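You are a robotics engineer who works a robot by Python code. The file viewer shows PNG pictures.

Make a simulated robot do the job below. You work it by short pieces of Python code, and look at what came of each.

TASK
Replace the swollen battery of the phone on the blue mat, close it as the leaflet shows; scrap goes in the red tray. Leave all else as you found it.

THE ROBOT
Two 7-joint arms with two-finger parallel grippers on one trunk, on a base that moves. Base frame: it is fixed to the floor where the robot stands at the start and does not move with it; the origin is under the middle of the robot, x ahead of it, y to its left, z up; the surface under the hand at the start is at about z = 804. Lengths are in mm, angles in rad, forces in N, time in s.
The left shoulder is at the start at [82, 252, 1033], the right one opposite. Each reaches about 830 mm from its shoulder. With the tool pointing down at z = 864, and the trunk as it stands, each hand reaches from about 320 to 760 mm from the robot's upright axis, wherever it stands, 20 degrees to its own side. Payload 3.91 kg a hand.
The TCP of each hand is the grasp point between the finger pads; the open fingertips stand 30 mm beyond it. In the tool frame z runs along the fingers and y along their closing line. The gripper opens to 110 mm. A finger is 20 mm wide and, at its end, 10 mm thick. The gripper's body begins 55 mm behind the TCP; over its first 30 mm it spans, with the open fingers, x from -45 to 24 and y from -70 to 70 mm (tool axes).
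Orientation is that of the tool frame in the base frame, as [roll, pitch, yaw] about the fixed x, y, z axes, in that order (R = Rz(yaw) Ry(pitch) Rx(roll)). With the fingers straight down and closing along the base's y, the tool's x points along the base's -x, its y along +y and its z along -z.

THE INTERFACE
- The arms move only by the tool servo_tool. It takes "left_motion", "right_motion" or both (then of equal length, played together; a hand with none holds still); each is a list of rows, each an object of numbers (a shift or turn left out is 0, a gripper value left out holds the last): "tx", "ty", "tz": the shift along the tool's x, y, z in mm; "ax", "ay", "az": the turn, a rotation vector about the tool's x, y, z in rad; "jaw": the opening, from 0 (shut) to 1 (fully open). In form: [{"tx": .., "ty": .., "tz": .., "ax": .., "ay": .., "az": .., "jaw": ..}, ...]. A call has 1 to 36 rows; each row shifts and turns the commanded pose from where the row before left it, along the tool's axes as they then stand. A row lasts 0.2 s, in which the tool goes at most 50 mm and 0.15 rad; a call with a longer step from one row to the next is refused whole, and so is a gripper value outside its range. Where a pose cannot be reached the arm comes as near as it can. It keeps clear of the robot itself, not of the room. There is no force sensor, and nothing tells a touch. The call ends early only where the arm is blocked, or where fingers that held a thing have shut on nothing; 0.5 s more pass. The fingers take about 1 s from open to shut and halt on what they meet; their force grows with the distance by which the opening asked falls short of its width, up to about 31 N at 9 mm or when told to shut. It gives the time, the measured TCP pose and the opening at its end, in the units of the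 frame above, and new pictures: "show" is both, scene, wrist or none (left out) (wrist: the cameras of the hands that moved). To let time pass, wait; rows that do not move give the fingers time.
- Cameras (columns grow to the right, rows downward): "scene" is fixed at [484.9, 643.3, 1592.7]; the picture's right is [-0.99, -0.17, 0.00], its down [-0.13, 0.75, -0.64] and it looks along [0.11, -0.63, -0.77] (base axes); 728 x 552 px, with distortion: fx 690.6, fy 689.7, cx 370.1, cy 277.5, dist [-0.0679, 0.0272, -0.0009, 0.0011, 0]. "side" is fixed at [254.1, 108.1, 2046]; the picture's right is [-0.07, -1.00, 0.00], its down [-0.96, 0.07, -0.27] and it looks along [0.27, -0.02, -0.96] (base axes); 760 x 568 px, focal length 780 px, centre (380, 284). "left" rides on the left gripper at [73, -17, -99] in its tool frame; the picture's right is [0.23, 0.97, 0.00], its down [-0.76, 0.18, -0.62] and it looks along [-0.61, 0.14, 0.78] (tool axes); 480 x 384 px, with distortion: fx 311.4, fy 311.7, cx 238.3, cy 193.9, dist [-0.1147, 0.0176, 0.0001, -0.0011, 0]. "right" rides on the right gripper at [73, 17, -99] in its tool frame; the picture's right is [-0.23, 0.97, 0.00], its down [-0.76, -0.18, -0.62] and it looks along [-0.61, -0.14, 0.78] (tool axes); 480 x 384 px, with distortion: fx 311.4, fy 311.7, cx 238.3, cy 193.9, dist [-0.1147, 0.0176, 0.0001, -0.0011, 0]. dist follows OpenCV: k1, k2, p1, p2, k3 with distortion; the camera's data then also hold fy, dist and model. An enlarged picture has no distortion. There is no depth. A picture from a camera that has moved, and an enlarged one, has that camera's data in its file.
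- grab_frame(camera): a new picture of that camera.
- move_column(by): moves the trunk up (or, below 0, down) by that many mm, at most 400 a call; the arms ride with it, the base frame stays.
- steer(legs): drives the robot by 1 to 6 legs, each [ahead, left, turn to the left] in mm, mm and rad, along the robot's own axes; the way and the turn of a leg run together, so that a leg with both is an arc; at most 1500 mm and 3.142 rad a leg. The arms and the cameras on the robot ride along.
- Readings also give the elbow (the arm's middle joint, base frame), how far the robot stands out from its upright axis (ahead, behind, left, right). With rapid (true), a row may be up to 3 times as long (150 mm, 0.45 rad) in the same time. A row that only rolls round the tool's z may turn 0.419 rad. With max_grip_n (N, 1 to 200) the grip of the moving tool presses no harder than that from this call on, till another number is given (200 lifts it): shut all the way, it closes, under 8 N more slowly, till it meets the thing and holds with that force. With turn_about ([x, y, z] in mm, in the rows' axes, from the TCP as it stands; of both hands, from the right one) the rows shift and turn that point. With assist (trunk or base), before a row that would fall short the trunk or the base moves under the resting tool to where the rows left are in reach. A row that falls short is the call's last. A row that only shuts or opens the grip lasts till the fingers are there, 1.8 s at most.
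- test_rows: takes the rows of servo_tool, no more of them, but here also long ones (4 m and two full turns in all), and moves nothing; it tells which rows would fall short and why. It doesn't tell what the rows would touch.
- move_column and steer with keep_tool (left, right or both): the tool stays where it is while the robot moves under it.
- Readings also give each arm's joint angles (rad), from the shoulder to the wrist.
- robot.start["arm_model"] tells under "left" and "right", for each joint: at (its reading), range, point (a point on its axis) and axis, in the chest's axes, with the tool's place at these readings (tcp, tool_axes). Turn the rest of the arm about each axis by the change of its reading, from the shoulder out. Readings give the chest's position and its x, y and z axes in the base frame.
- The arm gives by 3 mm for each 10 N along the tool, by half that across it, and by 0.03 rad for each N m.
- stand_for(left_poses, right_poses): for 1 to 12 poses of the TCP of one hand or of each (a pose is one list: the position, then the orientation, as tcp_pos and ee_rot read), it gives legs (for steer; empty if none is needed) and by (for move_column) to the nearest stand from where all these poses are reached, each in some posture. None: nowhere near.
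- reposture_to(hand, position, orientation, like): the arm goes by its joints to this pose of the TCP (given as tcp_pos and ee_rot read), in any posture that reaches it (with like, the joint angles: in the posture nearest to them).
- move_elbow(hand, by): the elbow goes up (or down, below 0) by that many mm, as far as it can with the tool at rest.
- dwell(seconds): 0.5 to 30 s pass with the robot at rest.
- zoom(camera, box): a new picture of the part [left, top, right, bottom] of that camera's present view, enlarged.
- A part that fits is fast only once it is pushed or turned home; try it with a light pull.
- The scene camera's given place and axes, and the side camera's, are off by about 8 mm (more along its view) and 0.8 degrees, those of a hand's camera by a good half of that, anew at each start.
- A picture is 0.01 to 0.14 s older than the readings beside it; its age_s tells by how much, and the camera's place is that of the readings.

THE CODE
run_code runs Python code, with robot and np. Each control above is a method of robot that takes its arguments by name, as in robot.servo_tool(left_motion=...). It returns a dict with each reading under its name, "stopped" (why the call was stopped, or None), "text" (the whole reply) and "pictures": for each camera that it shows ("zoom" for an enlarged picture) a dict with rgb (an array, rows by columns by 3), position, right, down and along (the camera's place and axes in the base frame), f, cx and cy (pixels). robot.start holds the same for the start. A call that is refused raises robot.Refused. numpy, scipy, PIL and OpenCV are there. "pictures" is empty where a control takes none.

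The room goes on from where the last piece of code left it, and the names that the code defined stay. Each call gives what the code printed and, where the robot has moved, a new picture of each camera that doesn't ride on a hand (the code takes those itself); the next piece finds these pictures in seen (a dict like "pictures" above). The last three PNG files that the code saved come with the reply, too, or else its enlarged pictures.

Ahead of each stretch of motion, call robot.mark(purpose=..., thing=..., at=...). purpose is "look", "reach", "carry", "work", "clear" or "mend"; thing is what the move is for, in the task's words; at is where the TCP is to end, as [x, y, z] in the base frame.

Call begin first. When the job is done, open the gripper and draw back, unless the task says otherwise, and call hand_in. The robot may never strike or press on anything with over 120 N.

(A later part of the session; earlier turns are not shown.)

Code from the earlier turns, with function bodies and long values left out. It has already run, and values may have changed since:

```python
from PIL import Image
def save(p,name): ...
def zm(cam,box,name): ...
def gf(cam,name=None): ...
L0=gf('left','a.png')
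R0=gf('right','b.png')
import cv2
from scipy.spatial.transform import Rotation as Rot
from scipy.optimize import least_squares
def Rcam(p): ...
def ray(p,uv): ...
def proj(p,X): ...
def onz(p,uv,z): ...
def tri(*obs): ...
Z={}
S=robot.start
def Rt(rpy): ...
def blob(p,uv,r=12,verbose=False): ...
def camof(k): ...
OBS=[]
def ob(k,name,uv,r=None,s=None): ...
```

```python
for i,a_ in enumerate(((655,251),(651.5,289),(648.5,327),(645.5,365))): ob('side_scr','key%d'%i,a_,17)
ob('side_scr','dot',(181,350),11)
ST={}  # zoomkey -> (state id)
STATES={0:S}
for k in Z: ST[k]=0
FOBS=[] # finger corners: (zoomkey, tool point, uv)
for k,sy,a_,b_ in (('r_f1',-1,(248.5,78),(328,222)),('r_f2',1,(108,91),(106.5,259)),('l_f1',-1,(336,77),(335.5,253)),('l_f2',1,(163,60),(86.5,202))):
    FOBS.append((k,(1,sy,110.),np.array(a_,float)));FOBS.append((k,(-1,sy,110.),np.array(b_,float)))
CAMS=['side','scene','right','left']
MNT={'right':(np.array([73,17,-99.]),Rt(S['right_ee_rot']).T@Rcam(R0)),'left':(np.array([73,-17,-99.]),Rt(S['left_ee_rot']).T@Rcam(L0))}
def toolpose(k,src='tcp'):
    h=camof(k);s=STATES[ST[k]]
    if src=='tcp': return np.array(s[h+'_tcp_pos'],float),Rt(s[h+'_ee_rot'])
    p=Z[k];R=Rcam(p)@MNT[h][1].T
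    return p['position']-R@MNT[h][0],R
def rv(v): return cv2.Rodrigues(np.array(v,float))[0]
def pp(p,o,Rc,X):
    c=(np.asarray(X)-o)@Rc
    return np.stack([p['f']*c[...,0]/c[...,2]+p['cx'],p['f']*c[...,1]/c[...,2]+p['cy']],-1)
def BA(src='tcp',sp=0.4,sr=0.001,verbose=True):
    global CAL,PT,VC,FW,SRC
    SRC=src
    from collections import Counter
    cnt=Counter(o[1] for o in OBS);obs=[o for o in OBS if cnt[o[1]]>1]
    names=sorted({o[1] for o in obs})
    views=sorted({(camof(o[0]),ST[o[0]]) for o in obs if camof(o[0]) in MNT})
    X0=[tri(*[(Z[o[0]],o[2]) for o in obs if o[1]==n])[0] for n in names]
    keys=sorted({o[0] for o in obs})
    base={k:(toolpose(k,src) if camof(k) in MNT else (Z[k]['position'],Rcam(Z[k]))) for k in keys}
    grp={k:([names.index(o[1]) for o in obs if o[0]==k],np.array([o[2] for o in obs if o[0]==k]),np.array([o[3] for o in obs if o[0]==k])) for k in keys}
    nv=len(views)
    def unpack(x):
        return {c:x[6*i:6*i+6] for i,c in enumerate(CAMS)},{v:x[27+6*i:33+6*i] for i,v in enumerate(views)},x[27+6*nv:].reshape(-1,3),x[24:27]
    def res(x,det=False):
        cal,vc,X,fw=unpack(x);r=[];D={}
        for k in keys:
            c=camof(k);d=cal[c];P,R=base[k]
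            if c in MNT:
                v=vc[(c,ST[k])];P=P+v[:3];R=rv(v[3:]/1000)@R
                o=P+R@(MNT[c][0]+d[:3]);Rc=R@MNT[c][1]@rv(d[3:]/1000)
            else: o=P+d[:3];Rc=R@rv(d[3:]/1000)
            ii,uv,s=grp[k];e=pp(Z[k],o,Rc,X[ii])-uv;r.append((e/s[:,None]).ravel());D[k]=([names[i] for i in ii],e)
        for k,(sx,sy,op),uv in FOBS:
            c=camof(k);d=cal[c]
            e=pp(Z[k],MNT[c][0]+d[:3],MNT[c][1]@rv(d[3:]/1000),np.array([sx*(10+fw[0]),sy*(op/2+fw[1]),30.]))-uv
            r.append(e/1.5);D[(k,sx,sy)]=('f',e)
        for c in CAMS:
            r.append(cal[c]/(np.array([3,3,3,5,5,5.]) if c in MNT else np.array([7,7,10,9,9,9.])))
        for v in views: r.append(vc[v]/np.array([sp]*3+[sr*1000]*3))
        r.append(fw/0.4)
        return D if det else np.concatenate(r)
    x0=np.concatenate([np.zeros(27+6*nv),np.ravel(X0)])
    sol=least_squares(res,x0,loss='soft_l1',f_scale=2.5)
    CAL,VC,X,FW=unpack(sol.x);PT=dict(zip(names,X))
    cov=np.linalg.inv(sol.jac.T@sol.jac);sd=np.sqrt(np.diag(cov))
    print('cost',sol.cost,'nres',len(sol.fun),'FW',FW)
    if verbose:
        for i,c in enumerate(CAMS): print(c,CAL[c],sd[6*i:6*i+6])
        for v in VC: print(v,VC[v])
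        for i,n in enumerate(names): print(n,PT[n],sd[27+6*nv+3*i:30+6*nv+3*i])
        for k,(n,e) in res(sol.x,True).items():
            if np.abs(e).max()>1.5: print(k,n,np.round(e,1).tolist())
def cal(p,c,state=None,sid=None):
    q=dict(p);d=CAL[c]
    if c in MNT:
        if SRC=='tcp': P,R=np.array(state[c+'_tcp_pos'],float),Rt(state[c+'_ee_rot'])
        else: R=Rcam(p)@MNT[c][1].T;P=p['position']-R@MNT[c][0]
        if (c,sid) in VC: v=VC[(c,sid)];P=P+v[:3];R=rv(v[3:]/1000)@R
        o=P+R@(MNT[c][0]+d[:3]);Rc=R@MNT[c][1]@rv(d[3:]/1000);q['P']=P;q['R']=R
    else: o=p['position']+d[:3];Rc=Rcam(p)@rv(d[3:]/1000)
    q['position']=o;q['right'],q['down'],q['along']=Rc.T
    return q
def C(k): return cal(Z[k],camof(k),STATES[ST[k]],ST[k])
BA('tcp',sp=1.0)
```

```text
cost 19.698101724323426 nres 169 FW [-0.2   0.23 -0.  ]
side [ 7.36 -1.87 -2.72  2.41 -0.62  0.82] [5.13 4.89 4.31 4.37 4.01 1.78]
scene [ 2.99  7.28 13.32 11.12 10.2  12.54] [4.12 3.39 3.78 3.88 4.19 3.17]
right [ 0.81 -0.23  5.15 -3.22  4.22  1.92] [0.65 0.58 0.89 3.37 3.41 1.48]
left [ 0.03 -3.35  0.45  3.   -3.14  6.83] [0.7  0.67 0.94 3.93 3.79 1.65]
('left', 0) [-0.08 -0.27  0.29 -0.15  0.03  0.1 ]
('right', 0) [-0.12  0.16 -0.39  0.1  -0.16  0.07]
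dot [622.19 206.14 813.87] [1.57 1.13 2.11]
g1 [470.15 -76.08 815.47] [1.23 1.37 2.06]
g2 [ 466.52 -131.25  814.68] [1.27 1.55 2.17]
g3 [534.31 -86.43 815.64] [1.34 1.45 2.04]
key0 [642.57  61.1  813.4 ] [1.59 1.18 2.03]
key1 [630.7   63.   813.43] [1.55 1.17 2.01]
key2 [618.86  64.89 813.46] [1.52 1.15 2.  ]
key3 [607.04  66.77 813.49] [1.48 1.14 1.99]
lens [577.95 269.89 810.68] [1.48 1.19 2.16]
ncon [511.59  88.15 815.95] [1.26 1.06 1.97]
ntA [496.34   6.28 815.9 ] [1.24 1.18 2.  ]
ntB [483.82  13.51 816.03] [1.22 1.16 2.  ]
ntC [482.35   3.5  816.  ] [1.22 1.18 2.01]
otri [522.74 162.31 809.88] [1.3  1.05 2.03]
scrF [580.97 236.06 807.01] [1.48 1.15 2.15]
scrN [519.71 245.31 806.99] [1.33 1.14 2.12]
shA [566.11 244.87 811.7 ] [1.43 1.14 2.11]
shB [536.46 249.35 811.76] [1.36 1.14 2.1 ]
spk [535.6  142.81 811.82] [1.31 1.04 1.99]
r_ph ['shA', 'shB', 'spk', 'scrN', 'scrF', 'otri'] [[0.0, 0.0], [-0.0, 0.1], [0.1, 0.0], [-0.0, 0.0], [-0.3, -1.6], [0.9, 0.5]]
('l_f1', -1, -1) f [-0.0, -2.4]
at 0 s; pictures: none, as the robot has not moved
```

```python
def T(*a):
    X,e=tri(*[(C(k),uv) for k,uv in a]);return np.round(X,2),np.round(e,2)
print('mat corner',T(('side_bat',(551,517)),('scene_grn',(713,544))), 'green', T(('side_grn',(6,483)),('scene_grn',(713,544))))
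print('bar',T(('side_scr',(50,150)),('scene_scr',(137,472))),T(('side_scr',(84,152)),('scene_scr',(148,449))),T(('side_scr',(65,319)),('scene_scr',(293,491))),T(('side_scr',(30,317)),('scene_scr',(284,515))))
print('rest2',T(('side_scr',(711,296)),('scene_scr',(420,43)),('r_scr',(268,218))),T(('side_scr',(704,400)),('scene_scr',(502,63)),('r_scr',(273,108))))
print('rest3',T(('scene_bat',(100,81)),('r_scr',(57,213))),T(('scene_bat',(182,98)),('r_scr',(53,142))),T(('scene_bat',(173,129)),('r_scr',(88,140))),T(('scene_bat',(89,111)),('r_scr',(90,211))))
print('newbat',T(('scene_bat',(476,123)),('r_bat',(77,290)),('side_bat',(467,206))),T(('scene_bat',(385,379)),('r_bat',(377,267)),('side_bat',(171,183))))
# phone frame
ex=PT['shA']-PT['shB'];ex[2]=0;ex/=np.linalg.norm(ex)
m=(PT['shA']+PT['shB'])/2;ey=m-PT['spk'];ey[2]=0;print(np.linalg.norm(ey));ey/=np.linalg.norm(ey)
print(np.degrees(np.arctan2(ex[1],ex[0])),np.degrees(np.arctan2(-ey[0],ey[1])))
def ortho(p,c,yaw,z,w,h,s=6,grid=5):
    # picture: right = -ey (w), up = +ex (h)
    ex=np.array([np.cos(yaw),np.sin(yaw),0]);ey=np.array([-np.sin(yaw),np.cos(yaw),0])
    W,H=int(w*s),int(h*s);uu,vv=np.meshgrid((np.arange(W)-W/2)/s,(np.arange(H)-H/2)/s)
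    X=np.array([c[0],c[1],z])-uu[...,None]*ey-vv[...,None]*ex
    uv=(proj(p,X.reshape(-1,3)) if p.get('dist') is not None else pp(p,p['position'],Rcam(p),X)).reshape(H,W,2).astype(np.float32)
    im=cv2.remap(p['rgb'],uv[...,0],uv[...,1],cv2.INTER_CUBIC)
    return im
yaw=np.arctan2(-ey[0],ey[1]);c0=(m+PT['spk'])/2
Image.fromarray(ortho(C('side_ph'),c0,yaw,811.7,180,90)).save('a.png')
Image.fromarray(ortho(C('scene_ph'),c0,yaw,811.7,180,90)).save('b.png')
Image.fromarray(ortho(C('r_ph'),c0,yaw,811.7,180,90)).save('c.png');print(c0,yaw)
```

```text
mat corner (array([431.45, -22.91, 815.91]), array([0.21, 0.21])) green (array([431.18, -34.76, 802.36]), array([0.53, 0.53]))
bar (array([689.57, 243.37, 810.91]), array([0.09, 0.09])) (array([688.66, 233.2 , 809.04]), array([0.21, 0.21])) (array([635.73, 241.2 , 809.05]), array([0.12, 0.12])) (array([636.46, 251.53, 811.19]), array([0.18, 0.18]))
rest2 (array([628.15,  45.13, 809.98]), array([0.17, 0.1 , 0.15])) (array([595.17,  49.99, 810.05]), array([0.44, 0.18, 0.3 ]))
rest3 (array([612.93, -12.17, 809.9 ]), array([0.17, 0.17])) (array([591.33,  -8.84, 810.63]), array([0.35, 0.35])) (array([592.5 ,   0.68, 810.31]), array([0.21, 0.21])) (array([614.39,  -2.91, 809.32]), array([0.53, 0.53]))
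newbat (array([518.41,  -8.6 , 815.16]), array([0.02, 0.11, 0.12])) (array([530.93,  72.19, 815.56]), array([0.08, 0.21, 0.2 ]))
105.47447696202093
-8.574957264233417 -8.55065030922834
[543.44 194.96 811.78] -0.14923700108270582
at 0 s; pictures: a.png, b.png, c.png
```

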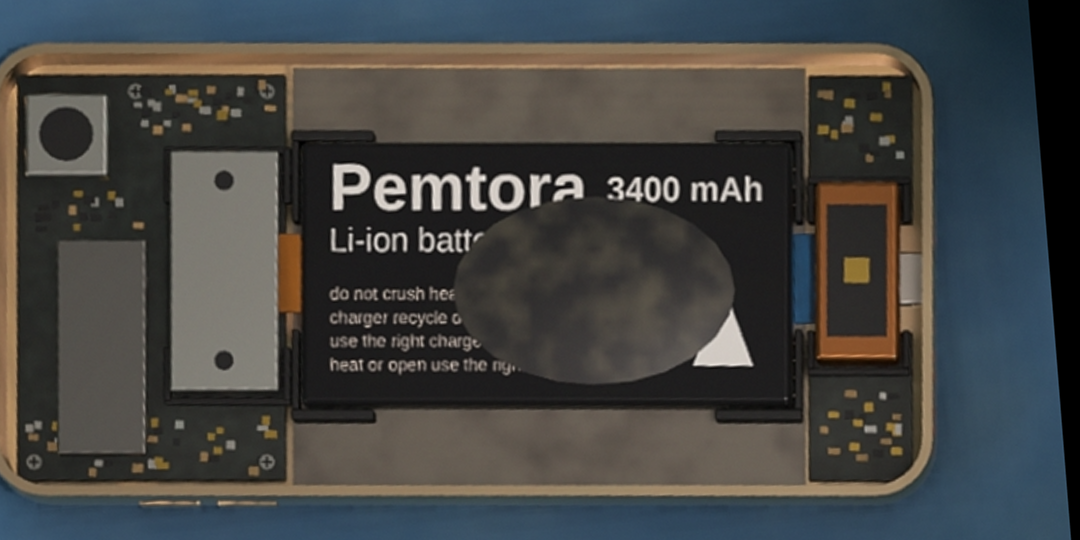

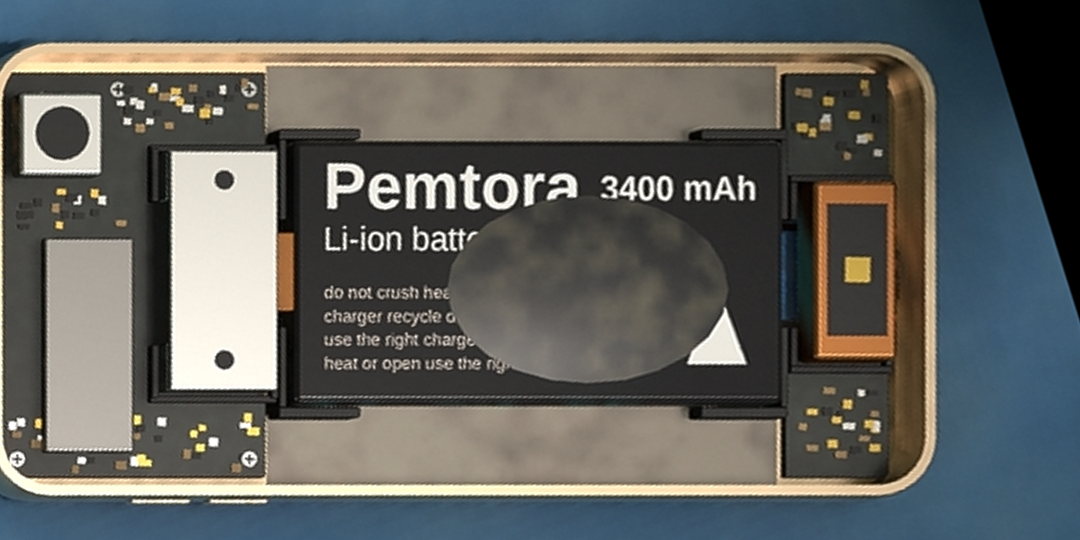

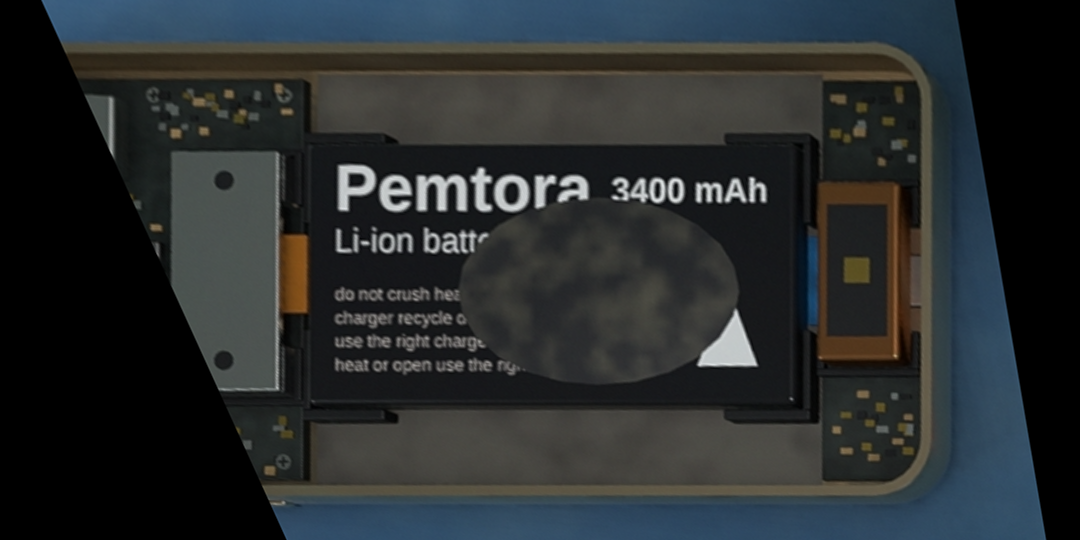

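```python
Z['side_tray']=zm('side',[285,160,450,260],'a.png');ST['side_tray']=0
Z['scene_tray']=zm('scene',[195,250,335,410],'b.png');ST['scene_tray']=0
YAW=yaw;O=np.array([c0[0],c0[1],811.75])
def axes(yaw): return np.array([np.cos(yaw),np.sin(yaw),0]),np.array([-np.sin(yaw),np.cos(yaw),0]),np.array([0,0,1.])
EX,EY,EZ=axes(YAW)
def Rh(h,yaw,tilt=0):
    ex,ey,ez=axes(yaw);s=1 if h=='left' else -1
    z=-(np.cos(tilt)*ez+np.sin(tilt)*s*ey);y=s*ex
    return np.array([np.cross(y,z),y,z]).T
def pose(tip,R): return list(np.round(np.array(tip)-30*R[:,2],1))+list(Rot.from_matrix(R).as_euler('xyz'))
tr=onz(cal(S['pictures']['side'],'side'),(391,209),822);print(tr)
Lp=[pose(O,Rh('left',YAW,0.6)),pose(O+52.7*EY,Rh('left',YAW)),pose([663,242,812],Rh('left',YAW)),pose([503,35,812],Rh('left',YAW)),pose([635,130,812],Rh('left',YAW))]
Rp=[pose(O-10*EY,Rh('right',YAW,0.6)),pose(O-52.7*EY,Rh('right',YAW)),pose([603,-6,812],Rh('right',YAW))]
f=lambda L:[[float(v) for v in p] for p in L]
print(robot.stand_for(left_poses=f(Lp),right_poses=f(Rp))['text'])
Lp+= [pose([tr[0],tr[1],806],Rh('left',YAW)),pose([tr[0],tr[1],850],Rh('left',YAW))]
print(robot.stand_for(left_poses=f(Lp),right_poses=f(Rp))['text'])
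def row(P0,R0_,P1,R1):
    t=R0_.T@(P1-P0);a=Rot.from_matrix(R0_.T@R1).as_rotvec()
    return dict(zip(('tx','ty','tz','ax','ay','az'),map(float,np.r_[t,a])))
def testseq(h,poses,s):
    P=np.array(s[h+'_tcp_pos']);R=Rt(s[h+'_ee_rot']);rows=[]
    for p in poses:
        P1=np.array(p[:3]);R1=Rt(p[3:]);rows.append(row(P,R,P1,R1));P,R=P1,R1
    print(robot.test_rows(**{h+'_motion':rows})['text'])
testseq('left',Lp,S)
testseq('right',[pose(O-52.7*EY+50*EZ,Rh('right',YAW)),Rp[1],Rp[2],Rp[0]],S)
```

```text
[735.77  53.12 822.  ]
legs: [[75.0, 75.0, 0.0]]
by: 0.0
legs: [[150.0, 75.0, 0.0], [0.0, 0.0, -0.262]]
by: 0.0
left hand would fall short: row 3, 4, 5, 6, 7 (row 3: joint 2 at its end (1 is at the shoulder); short by 26.0 mm and 0.0 rad; no clear posture reaches the last pose from here; it does with the base 100.0 mm ahead and 0.0 to the left; it does with the tool turned by [-0.07, -0.524, 0.0] rad about the base axes; with assist the robot looks for a place from which the rows are in reach)
right hand would fall short: row 1, 2, 3, 4 (row 1: joint 7 at its end (1 is at the shoulder); short by 45.0 mm and 0.297 rad; another posture of the arm reaches the last pose; with assist the robot looks for a place from which the rows are in reach)
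at 0 s; pictures: scene, side, a.png, b.png
```

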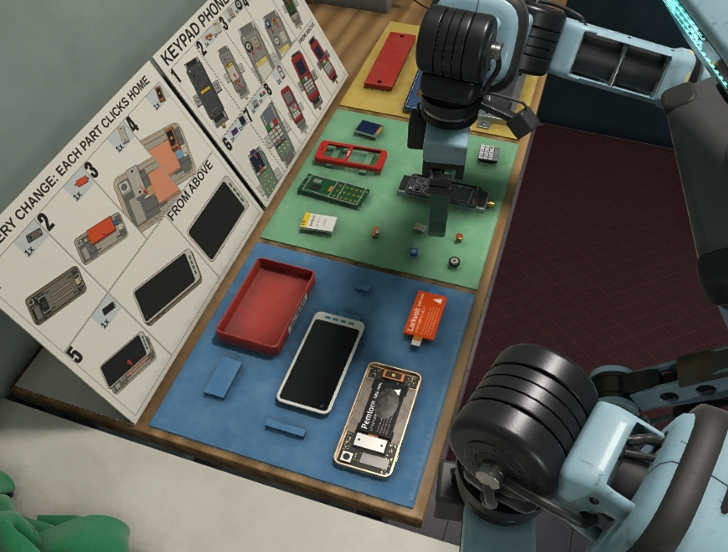

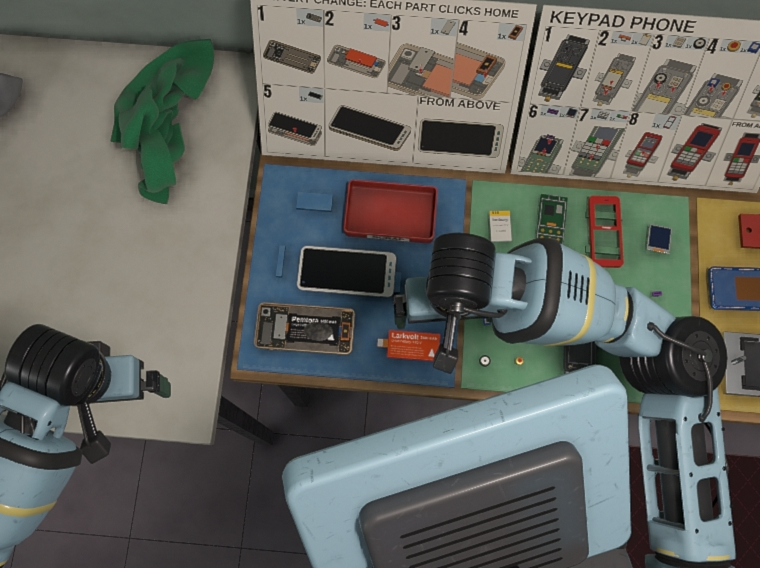

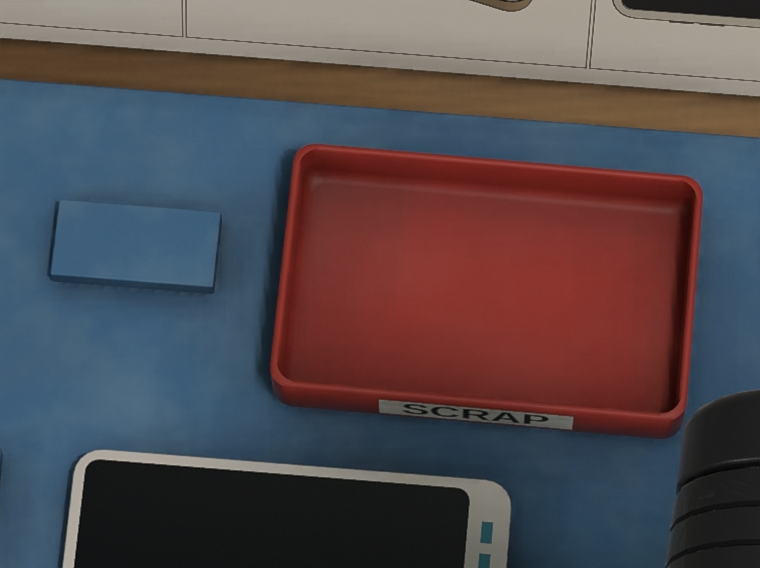

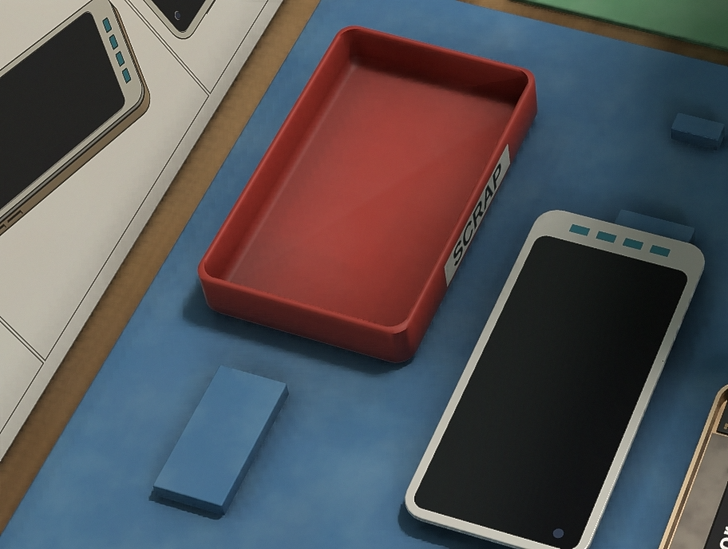

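```python
Z['scene_base']=zm('scene',[400,280,728,552],'a.png');ST['scene_base']=0
Z['side_base']=zm('side',[130,340,440,568],'b.png');ST['side_base']=0
sc=cal(S['pictures']['scene'],'scene');sd=cal(S['pictures']['side'],'side')
for z in (0,100,200,300): print(z,onz(sc,(592,380),z),onz(sc,(640,368),z))
print('legs',onz(sd,(275,442),0),onz(sd,(305,404),0))
print('grey table corner',onz(sd,(213,444),780),onz(sd,(0,433),780),'table',onz(sd,(231,378),800),onz(sd,(500,396),800))
print('leaflet',tri((sd,(262,154)),(sc,(135,424))),tri((sd,(506,172)),(sc,(263,211))),tri((sd,(536,5)),(sc,(151,61))))
print('tray',T(('side_tray',(276,381)),('scene_tray',(402,330))),T(('side_tray',(300,148)),('scene_tray',(202,274))),T(('side_tray',(698,180)),('scene_tray',(345,28))),T(('side_tray',(680,414)),('scene_tray',(532,72))))
```

```text
0 [  44.79 -442.23    0.  ] [ -90.66 -501.98    0.  ]
100 [  72.38 -374.18  100.  ] [ -54.64 -430.22  100.  ]
200 [  99.97 -306.14  200.  ] [ -18.61 -358.45  200.  ]
300 [ 127.56 -238.09  300.  ] [  17.41 -286.69  300.  ]
legs [438.5  365.69   0.  ] [530.05 283.91   0.  ]
grey table corner [375.2  365.12 780.  ] [418.02 704.09 780.  ] table [475.24 330.52 800.  ] [414.25 -95.71 800.  ]
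leaflet (array([859.8 , 267.04, 805.45]), array([0.57, 0.57])) (array([ 795.95, -150.59,  802.61]), array([0.3, 0.3])) (array([ 939.58, -171.18, 1063.63]), array([1.71, 1.71]))
tray (array([700.55, 132.33, 827.36]), array([0.03, 0.03])) (array([788.96, 117.96, 827.9 ]), array([0.75, 0.75])) (array([767.06, -26.13, 824.88]), array([0.44, 0.44])) (array([677.34, -10.97, 827.4 ]), array([0.12, 0.12]))
at 0 s; pictures: a.png, b.png
```

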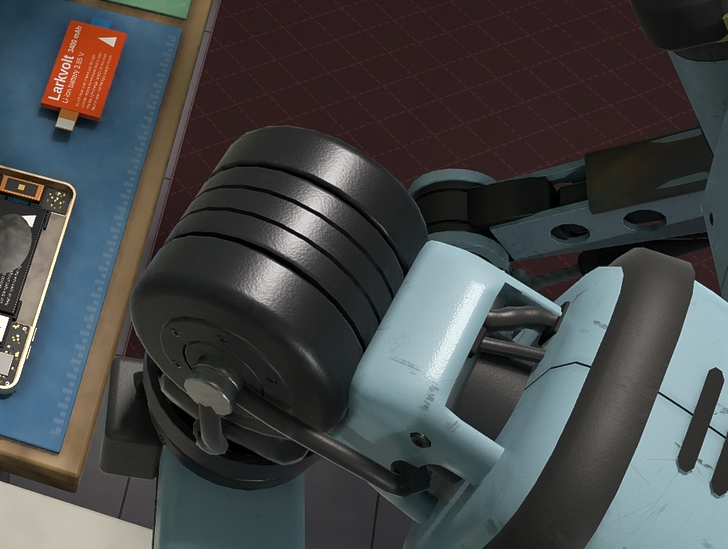

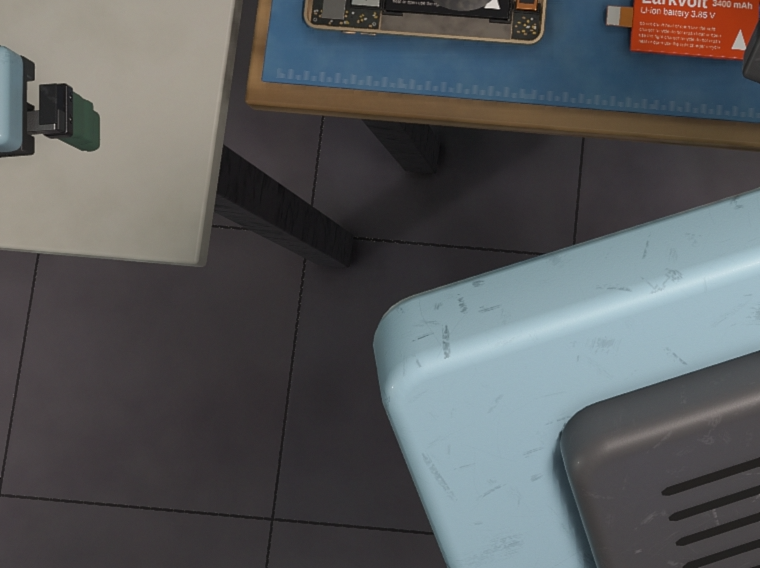

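```python
AM=S['arm_model']
CH0=np.array(S['chest position']);CR0=np.array(S['chest axes']).T
def fk(h,q,full=False):
    m=AM[h];R=np.eye(3);t=np.zeros(3);pts=[];axs=[]
    for i in range(7):
        p=np.array(m['point'][i]);a=np.array(m['axis'][i]);a=a/np.linalg.norm(a)
        pts.append(R@p+t);axs.append(R@a)
        Ri=rv(a*(q[i]-m['at'][i]));t=t+R@(p-Ri@p);R=R@Ri
    P=R@np.array(m['tcp'])+t;RT=R@np.array(m['tool_axes']).T
    return (P,RT,np.array(pts),np.array(axs)) if full else (P,RT)
def ik(h,P,R,q0,it=120):
    rg=np.array(AM[h]['range']);mid=rg.mean(1);hw=(rg[:,1]-rg[:,0])/2;q=np.array(q0,float)
    for _ in range(it):
        p,r,pts,axs=fk(h,q,True)
        e=np.r_[(P-p)/300,cv2.Rodrigues(R@r.T)[0].ravel()]
        J=np.r_[np.cross(axs,p-pts).T/300,axs.T];Ji=J.T@np.linalg.inv(J@J.T+1e-3*np.eye(6))
        u=(q-mid)/hw;g=-0.15*u**5
        dq=Ji@e+(np.eye(7)-Ji@J)@g;n=np.abs(dq).max()
        if n>0.15: dq*=0.15/n
        q=np.clip(q+dq,rg[:,0],rg[:,1])
        if n<1e-3: break
    return q,np.linalg.norm(e[:3])*300,np.minimum(q-rg[:,0],rg[:,1]-q).min(),pts[3]
def evalstand(b,h,poses,vb=False):
    Rb=rv([0,0,b[2]]);ch=Rb@CH0+np.array([b[0],b[1],0]);cr=Rb@CR0;q=S[h+'_joint angles'];out=[]
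    for n,p in poses.items():
        q,e,mg,el=ik(h,cr.T@(np.array(p[:3])-ch),cr.T@Rt(p[3:]),q)
        out.append(mg if e<1 else -e/100)
        if vb: print(h,n,q,round(e,1),round(mg,2),cr@el+ch)
    return np.array(out)
RV=Rh('left',YAW)
LP={'hold':pose(O+17*EY,Rh('left',YAW,0.75)),'sh':pose(O+52.7*EY,RV),'bar':pose([663,242,812],RV),'bat':pose(O,RV),'trayup':pose([728,55,845],RV),'tray':pose([728,55,806],RV),'scr':pose([635,130,812],RV),'nb':pose([503,35,812],RV)}
RP={'sp':pose(O-52.7*EY,RV),'rest':pose([603,-6,812],RV),'hold':pose(O-25*EY,Rh('left',YAW,-0.78)),'nb':pose([503,35,812],RV),'bat':pose(O+13*EY+30*EZ,RV),'scr':pose([635,130,840],RV),'tray':pose([728,55,845],RV)}
print(list(LP),list(RP))
for b in [(100,0,0),(130,0,0),(130,40,0),(130,0,-.15),(130,40,-.15),(150,40,-.15),(150,75,-.15),(150,75,-.26),(170,40,-.15),(150,0,0),(170,0,0)]:
    print(b,evalstand(b,'left',LP),evalstand(b,'right',RP))
```

```text
['hold', 'sh', 'bar', 'bat', 'trayup', 'tray', 'scr', 'nb'] ['sp', 'rest', 'hold', 'nb', 'bat', 'scr', 'tray']
(100, 0, 0) [ 0.5   0.29  0.11  0.18 -1.78 -1.8  -0.29 -0.76] [ 0.23  0.52  0.61  0.53 -0.02  0.17  0.19]
(130, 0, 0) [ 0.44  0.3   0.16  0.2  -1.49 -1.52 -0.14 -0.72] [0.23 0.53 0.57 0.54 0.02 0.22 0.3 ]
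(130, 40, 0) [ 0.4   0.23  0.08  0.1  -1.9  -1.94 -0.52 -1.14] [0.35 0.53 0.47 0.45 0.15 0.35 0.43]
(130, 0, -0.15) [ 0.33  0.16  0.37  0.15 -0.48 -0.5   0.16 -0.2 ] [ 0.04  0.45  0.44  0.38 -0.98 -0.18 -0.36]
(130, 40, -0.15) [ 0.28  0.17  0.29  0.18 -0.92 -0.94  0.07 -0.56] [ 0.17  0.53  0.55  0.5  -0.25  0.12  0.13]
(150, 40, -0.15) [ 0.21  0.1   0.31  0.11 -0.79 -0.81  0.08 -0.59] [ 0.17  0.53  0.55  0.49 -0.18  0.15  0.21]
(150, 75, -0.15) [ 0.19  0.12  0.24  0.15 -1.18 -1.21 -0.05 -0.93] [0.28 0.53 0.48 0.45 0.08 0.26 0.32]
(150, 75, -0.26) [0.11 0.02 0.4  0.05 0.41 0.47 0.45 0.28] [ 0.15  0.53  0.54  0.48 -0.27  0.1   0.11]
(170, 40, -0.15) [ 0.15  0.03  0.33  0.04 -0.67 -0.7   0.09 -0.62] [ 0.17  0.54  0.49  0.47 -0.14  0.17  0.26]
(150, 0, 0) [ 0.37  0.22  0.19  0.22 -1.33 -1.36 -0.06 -0.71] [0.23 0.53 0.51 0.5  0.02 0.24 0.35]
(170, 0, 0) [ 0.3   0.15  0.22  0.15 -1.18 -1.21  0.   -0.72] [0.22 0.54 0.46 0.45 0.02 0.25 0.39]
at 0 s; pictures: none, as the robot has not moved
```

```python
LP={'hold':pose(O+17*EY,Rh('left',YAW,0.75)),'hold2':pose(O+55*EY,Rh('left',YAW,0.75)),'sh':pose(O+52.7*EY,RV),'bar':pose([663,242,812],RV),'barup':pose([663,242,850],RV)}
RP={'sp':pose(O-52.7*EY,RV),'rest':pose([603,-6,812],RV),'hold':pose(O-5*EY,Rh('left',YAW,-0.78)),'nb':pose([503,35,812],RV),'bat':pose(O+13*EY+30*EZ,RV),'top':pose(O+60*EY,RV),'scr':pose([635,130,840],RV),'tray':pose([733,55,845],RV)}
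print(list(LP),list(RP))
for b in [(100,130,0),(100,160,0),(100,190,0),(90,100,.1),(90,130,.1),(90,50,.2),(90,80,.2),(80,0,.3),(70,50,.25),(70,100,.15)]:
    print(b,evalstand(b,'left',LP),evalstand(b,'right',RP))
```

```text
['hold', 'hold2', 'sh', 'bar', 'barup'] ['sp', 'rest', 'hold', 'nb', 'bat', 'top', 'scr', 'tray']
(100, 130, 0) [ 0.26  0.35 -0.07 -0.65 -0.63] [0.53 0.5  0.44 0.36 0.42 0.28 0.48 0.45]
(100, 160, 0) [ 0.19  0.28 -0.34 -0.95 -0.93] [0.52 0.49 0.4  0.32 0.5  0.37 0.48 0.45]
(100, 190, 0) [ 0.11  0.2  -0.64 -1.27 -1.24] [0.51 0.48 0.37 0.28 0.5  0.46 0.48 0.45]
(90, 100, 0.1) [ 0.18  0.25 -0.29 -1.1  -1.08] [0.52 0.49 0.43 0.35 0.46 0.32 0.48 0.45]
(90, 130, 0.1) [ 0.11  0.19 -0.57 -1.38 -1.36] [0.52 0.48 0.38 0.3  0.49 0.41 0.48 0.45]
(90, 50, 0.2) [ 0.13  0.19 -0.34 -1.34 -1.31] [0.52 0.49 0.43 0.36 0.45 0.3  0.48 0.45]
(90, 80, 0.2) [ 0.07  0.14 -0.61 -1.58 -1.56] [0.52 0.48 0.37 0.29 0.49 0.4  0.48 0.45]
(80, 0, 0.3) [ 0.04  0.08 -0.54 -1.76 -1.74] [0.52 0.49 0.48 0.41 0.44 0.28 0.47 0.45]
(70, 50, 0.25) [ 0.02  0.07 -0.75 -1.9  -1.87] [0.51 0.48 0.44 0.37 0.48 0.37 0.47 0.44]
(70, 100, 0.15) [ 0.07  0.14 -0.65 -1.64 -1.61] [0.51 0.49 0.45 0.37 0.49 0.38 0.48 0.44]
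at 0 s; pictures: none, as the robot has not moved
```

```python
rng=np.random.default_rng(0)
b=(100,120,0);ch=CH0+np.array([b[0],b[1],0]);cr=CR0
pre=pose(O+17*EY+np.array([0,60,70]),Rh('left',YAW,0.6))
sols=[]
rg=np.array(AM['left']['range'])
for i in range(40):
    q,e,mg,el=ik('left',cr.T@(np.array(pre[:3])-ch),cr.T@Rt(pre[3:]),rng.uniform(rg[:,0],rg[:,1]),300)
    if e<1 and not any(np.abs(q-s).max()<0.4 for s in sols): sols.append(q);print(q,round(mg,2),cr@el+ch)
LP.update({'bat':pose(O+13*EY,RV),'trayup':pose([728,55,845],RV),'scr':pose([635,130,812],RV),'nb':pose([503,35,812],RV),'sp':pose(O-52.7*EY,RV)})
for q0 in sols:
    q=q0;out=[]
    for n,p in LP.items():
        q,e,mg,el=ik('left',cr.T@(np.array(p[:3])-ch),cr.T@Rt(p[3:]),q);out.append(mg if e<1 else -e/100)
    print(q0,np.array(out))
```

```text
[-0.29  2.27  0.8   2.05 -0.71  0.84  2.07] 0.3 [ 371.89  614.1  1163.58]
[ 1.44  0.7  -0.51  2.05 -1.48  1.78 -3.  ] 0.0 [396.68 574.98 877.5 ]
[-0.54  2.16  1.13  2.05  2.22 -0.98 -0.9 ] 0.4 [ 375.02  633.92 1109.58]
[ 2.09  1.02 -1.38  2.05 -1.16  1.24  2.41] 0.47 [ 381.45  639.96 1023.35]
[ 1.84  0.97 -1.07  2.05  1.88 -1.38 -0.68] 0.47 [385.42 631.53 979.17]
[-0.29  2.27  0.8   2.05 -0.71  0.84  2.07] [ 0.19  0.27 -0.07 -0.58 -0.57 -0.36 -2.95 -1.53 -2.04 -0.96]
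[ 1.44  0.7  -0.51  2.05 -1.48  1.78 -3.  ] [ 0.    0.    0.    0.    0.    0.   -0.01  0.    0.    0.  ]
[-0.54  2.16  1.13  2.05  2.22 -0.98 -0.9 ] [ 0.29  0.38  0.   -0.55 -0.53 -0.32 -2.96 -1.53 -2.05 -0.95]
[ 2.09  1.02 -1.38  2.05 -1.16  1.24  2.41] [0.49 0.52 0.19 0.5  0.46 0.11 0.13 0.32 0.   0.02]
[ 1.84  0.97 -1.07  2.05  1.88 -1.38 -0.68] [0.49 0.52 0.46 0.45 0.4  0.47 0.13 0.45 0.4  0.49]
at 0 s; pictures: none, as the robot has not moved
```

```python
print('r cam body',[onz(C('side_bat'),uv,1155)-S['right_tcp_pos'] for uv in ((530,437),(427,398),(574,297),(474,262))])
print('l motor',[onz(C('sd_lf'),uv,z)-S['left_tcp_pos'] for uv,z in (((180,62),1170),((240,100),1115),((350,143),1170),((350,385),1170))])
b=(90,70,0);ch=CH0+np.array([b[0],b[1],0]);cr=CR0
pre=pose(O+17*EY+25*EY+60*EZ,Rh('left',YAW,0.75))
q1,e,mg,el=ik('left',cr.T@(np.array(pre[:3])-ch),cr.T@Rt(pre[3:]),[1.84,0.97,-1.07,2.05,1.88,-1.38,-0.68]);print(q1,e,mg,cr@el+ch,pre)
q0=np.array(S['left_joint angles'])
for t in np.linspace(0,1,9):
    P,R,pts,_=fk('left',q0+t*(q1-q0),True);print(round(t,2),cr@P+ch,cr@R[:,2],cr@pts[3]+ch)
q=q1
for n,p in LP.items():
    q,e,mg,el=ik('left',cr.T@(np.array(p[:3])-ch),cr.T@Rt(p[3:]),q);print(n,q,round(e,1),round(mg,2),cr@el+ch)
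evalstand(b,'right',{k:RP[k] for k in ('sp','rest','hold')},True)
k=(PT['key0']+PT['key3'])/2;d=PT['key0']-PT['key3'];ys=np.arctan2(d[1],d[0]);print(ys)
cs=k+axes(ys)[1]*70
Image.fromarray(np.vstack([ortho(C('side_scr'),cs,ys,813.5,180,90),ortho(C('scene_scr'),cs,ys,813.5,180,90)])).save('a.png');print(cs)
```

```text
r cam body [array([-98.92,  14.73, 115.  ]), array([-89.72,  34.14, 115.  ]), array([-71.84,   3.28, 115.  ]), array([-63.35,  22.31, 115.  ])]
l motor [array([ 38. , -25.4, 121.4]), array([ 41.61, -19.07,  66.4 ]), array([ 18.9 , -59.64, 121.4 ]), array([-29.52, -60.24, 121.4 ])]
[ 1.7   1.01 -0.99  1.97  1.98 -1.32 -0.86] 0.006730304990168787 0.5478504274763674 [354.97 592.03 960.31] [np.float64(552.7), np.float64(256.7), np.float64(893.7), np.float64(3.141592653589793), np.float64(0.75), np.float64(1.4215593257121908)]
0.0 [ 517.11  507.6  1048.09] [ 0. -0. -1.] [ 233.45  615.69 1181.37]
0.12 [ 505.87  532.55 1020.47] [ 0.04 -0.12 -0.99] [ 207.22  634.95 1146.72]
0.25 [502.13 538.68 986.76] [ 0.07 -0.24 -0.97] [ 193.62  648.1  1105.99]
0.38 [507.09 525.31 952.52] [ 0.09 -0.36 -0.93] [ 193.9   654.75 1063.4 ]
0.5 [519.19 493.51 923.18] [ 0.1  -0.47 -0.87] [ 207.91  654.71 1023.39]
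0.62 [534.56 446.03 902.65] [ 0.08 -0.57 -0.82] [234.16 648.05 990.14]
0.75 [548.14 387.09 892.29] [ 0.03 -0.64 -0.77] [269.91 635.02 967.11]
0.88 [555.17 322.01 890.59] [-0.03 -0.67 -0.74] [311.56 616.12 956.73]
1.0 [552.65 256.7  893.71] [-0.1  -0.67 -0.73] [354.98 591.99 960.17]
hold [ 1.59  0.96 -1.04  1.97  1.85 -1.22 -0.87] 0.0 0.54 [356.88 581.27 931.79]
hold2 [ 1.56  1.03 -0.99  1.93  1.91 -1.27 -0.98] 0.0 0.58 [339.24 594.94 936.88]
sh [ 2.16  0.77 -1.57  2.04  1.57 -1.57 -0.45] 0.0 0.44 [ 431.82  531.69 1032.7 ]
bar [ 2.16  0.58 -1.58  1.56  1.57 -1.57 -0.74] 0.1 0.44 [ 466.02  479.75 1033.24]
barup [ 2.23  0.58 -1.57  1.55  1.63 -1.62 -0.75] 0.0 0.39 [ 465.72  478.9  1054.2 ]
bat [ 2.18  0.66 -1.6   2.02  1.58 -1.55 -0.36] 0.1 0.46 [ 452.8   502.33 1038.18]
trayup [ 2.2  -0.09 -1.53  0.74  1.57 -1.63 -0.89] 0.0 0.31 [ 499.19  261.59 1047.97]
scr [ 2.17  0.34 -1.59  1.54  1.58 -1.56 -0.52] 0.0 0.45 [ 494.89  405.01 1035.65]
nb [ 2.21  0.15 -1.62  1.83  1.6  -1.52 -0.05] 0.0 0.49 [ 504.29  343.3  1046.32]
sp [ 2.21  0.47 -1.63  1.96  1.6  -1.52 -0.23] 0.1 0.49 [ 481.2   446.35 1046.56]
right sp [ 2.24  0.04 -1.66  1.61 -1.5   1.48  0.14] 0.0 0.44 [ 503.97 -163.33 1056.16]
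right rest [ 2.24  0.42 -1.68  1.71 -1.51  1.49 -0.14] 0.0 0.52 [ 485.98 -290.71 1055.76]
right hold [ 1.88  0.35 -1.46  1.92 -1.93  0.89  0.15] 0.0 0.59 [ 481.62 -268.48  946.05]
-0.1582624608824802
[635.84 133.06 813.45]
at 0 s; pictures: a.png
```

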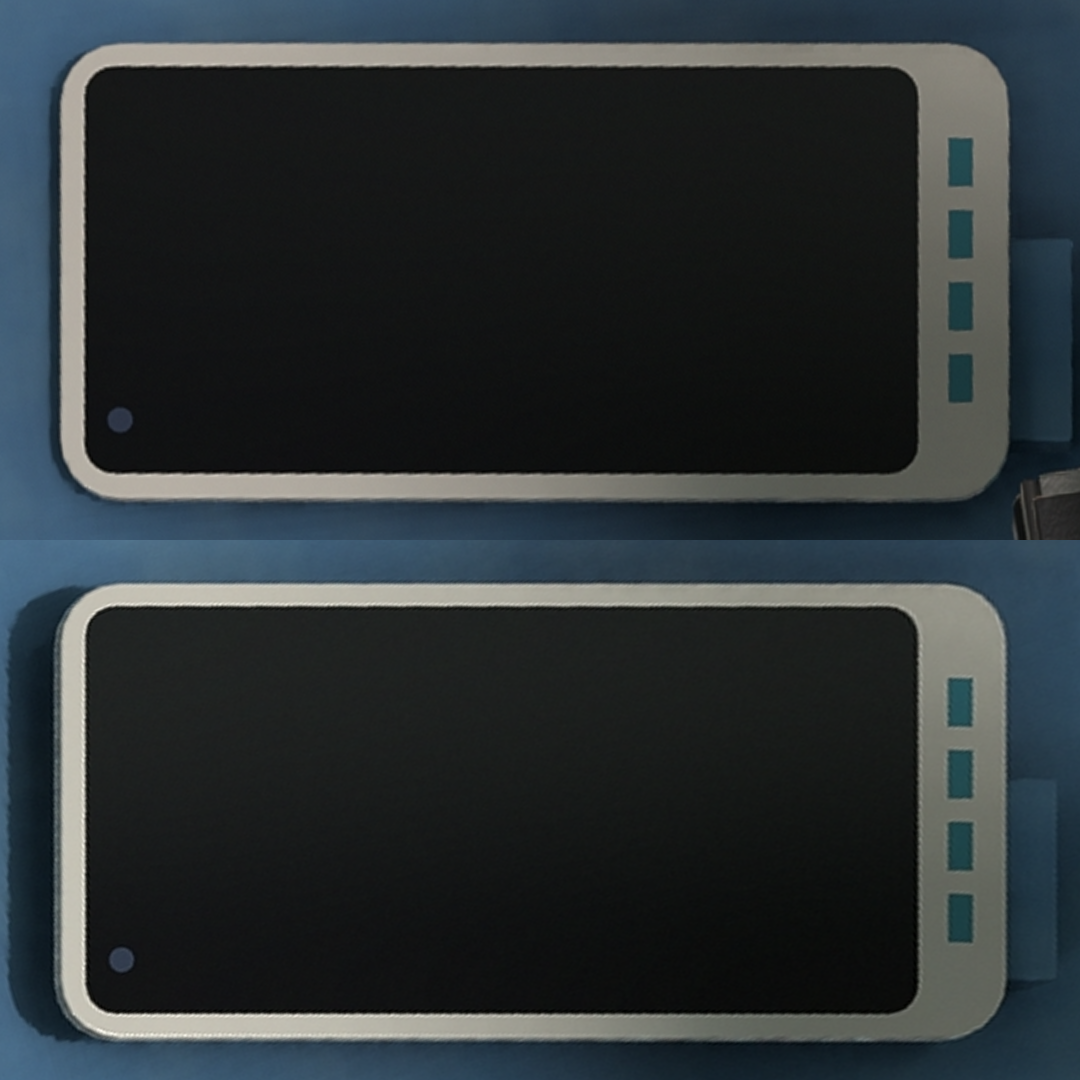

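```python
robot.mark(purpose='reach',thing='phone on the blue mat',at=[517,507,1048])
s=robot.steer(legs=[[90,70,0]]);print(s['text'])
for h in ('left','right'):
    p=gf(h,h+'.png');R=Rt(s[h+'_ee_rot']);print(h,R.T@(p['position']-s[h+'_tcp_pos']),Rot.from_matrix((R@MNT[h][1]).T@Rcam(p)).as_rotvec()*1000)
STATES[1]=s
```

```text
time_s: 1.6
left_tcp_pos: [519.0, 507.3, 1047.3]
left_ee_rot: [-3.141, -0.001, -3.14]
left_opening: 109.9
left_joint angles: [0.354, 2.021, 0.539, 1.812, 2.065, -1.709, 0.452]
left_elbow: [232.6, 611.8, 1180.0]
right_tcp_pos: [590.4, 72.0, 1038.8]
right_ee_rot: [3.14, 0.0, -3.141]
right_opening: 110.1
right_joint angles: [2.32, 0.117, -1.171, 1.415, -1.47, 2.004, -1.789]
right_elbow: [499.8, -195.0, 1096.0]
trunk travel left (down, up): [-294.0, 220.0]
robot x, y, heading: [93.9, 68.8, -0.006]
stands out: [544.0, 316.0, 622.0, 335.0]
chest position: [156.6, 71.2, 1045.1]
chest axes: [[0.8297, -0.0002, -0.5583], [0.0001, 1.0, -0.0002], [0.5583, 0.0001, 0.8297]]
left [  72.52  -15.04 -100.62] [0.12 1.67 1.57]
right [ 75.29  16.7  -98.37] [ 1.17 -0.4  -1.65]
at 2 s; pictures: scene, side, left.png, right.png
```

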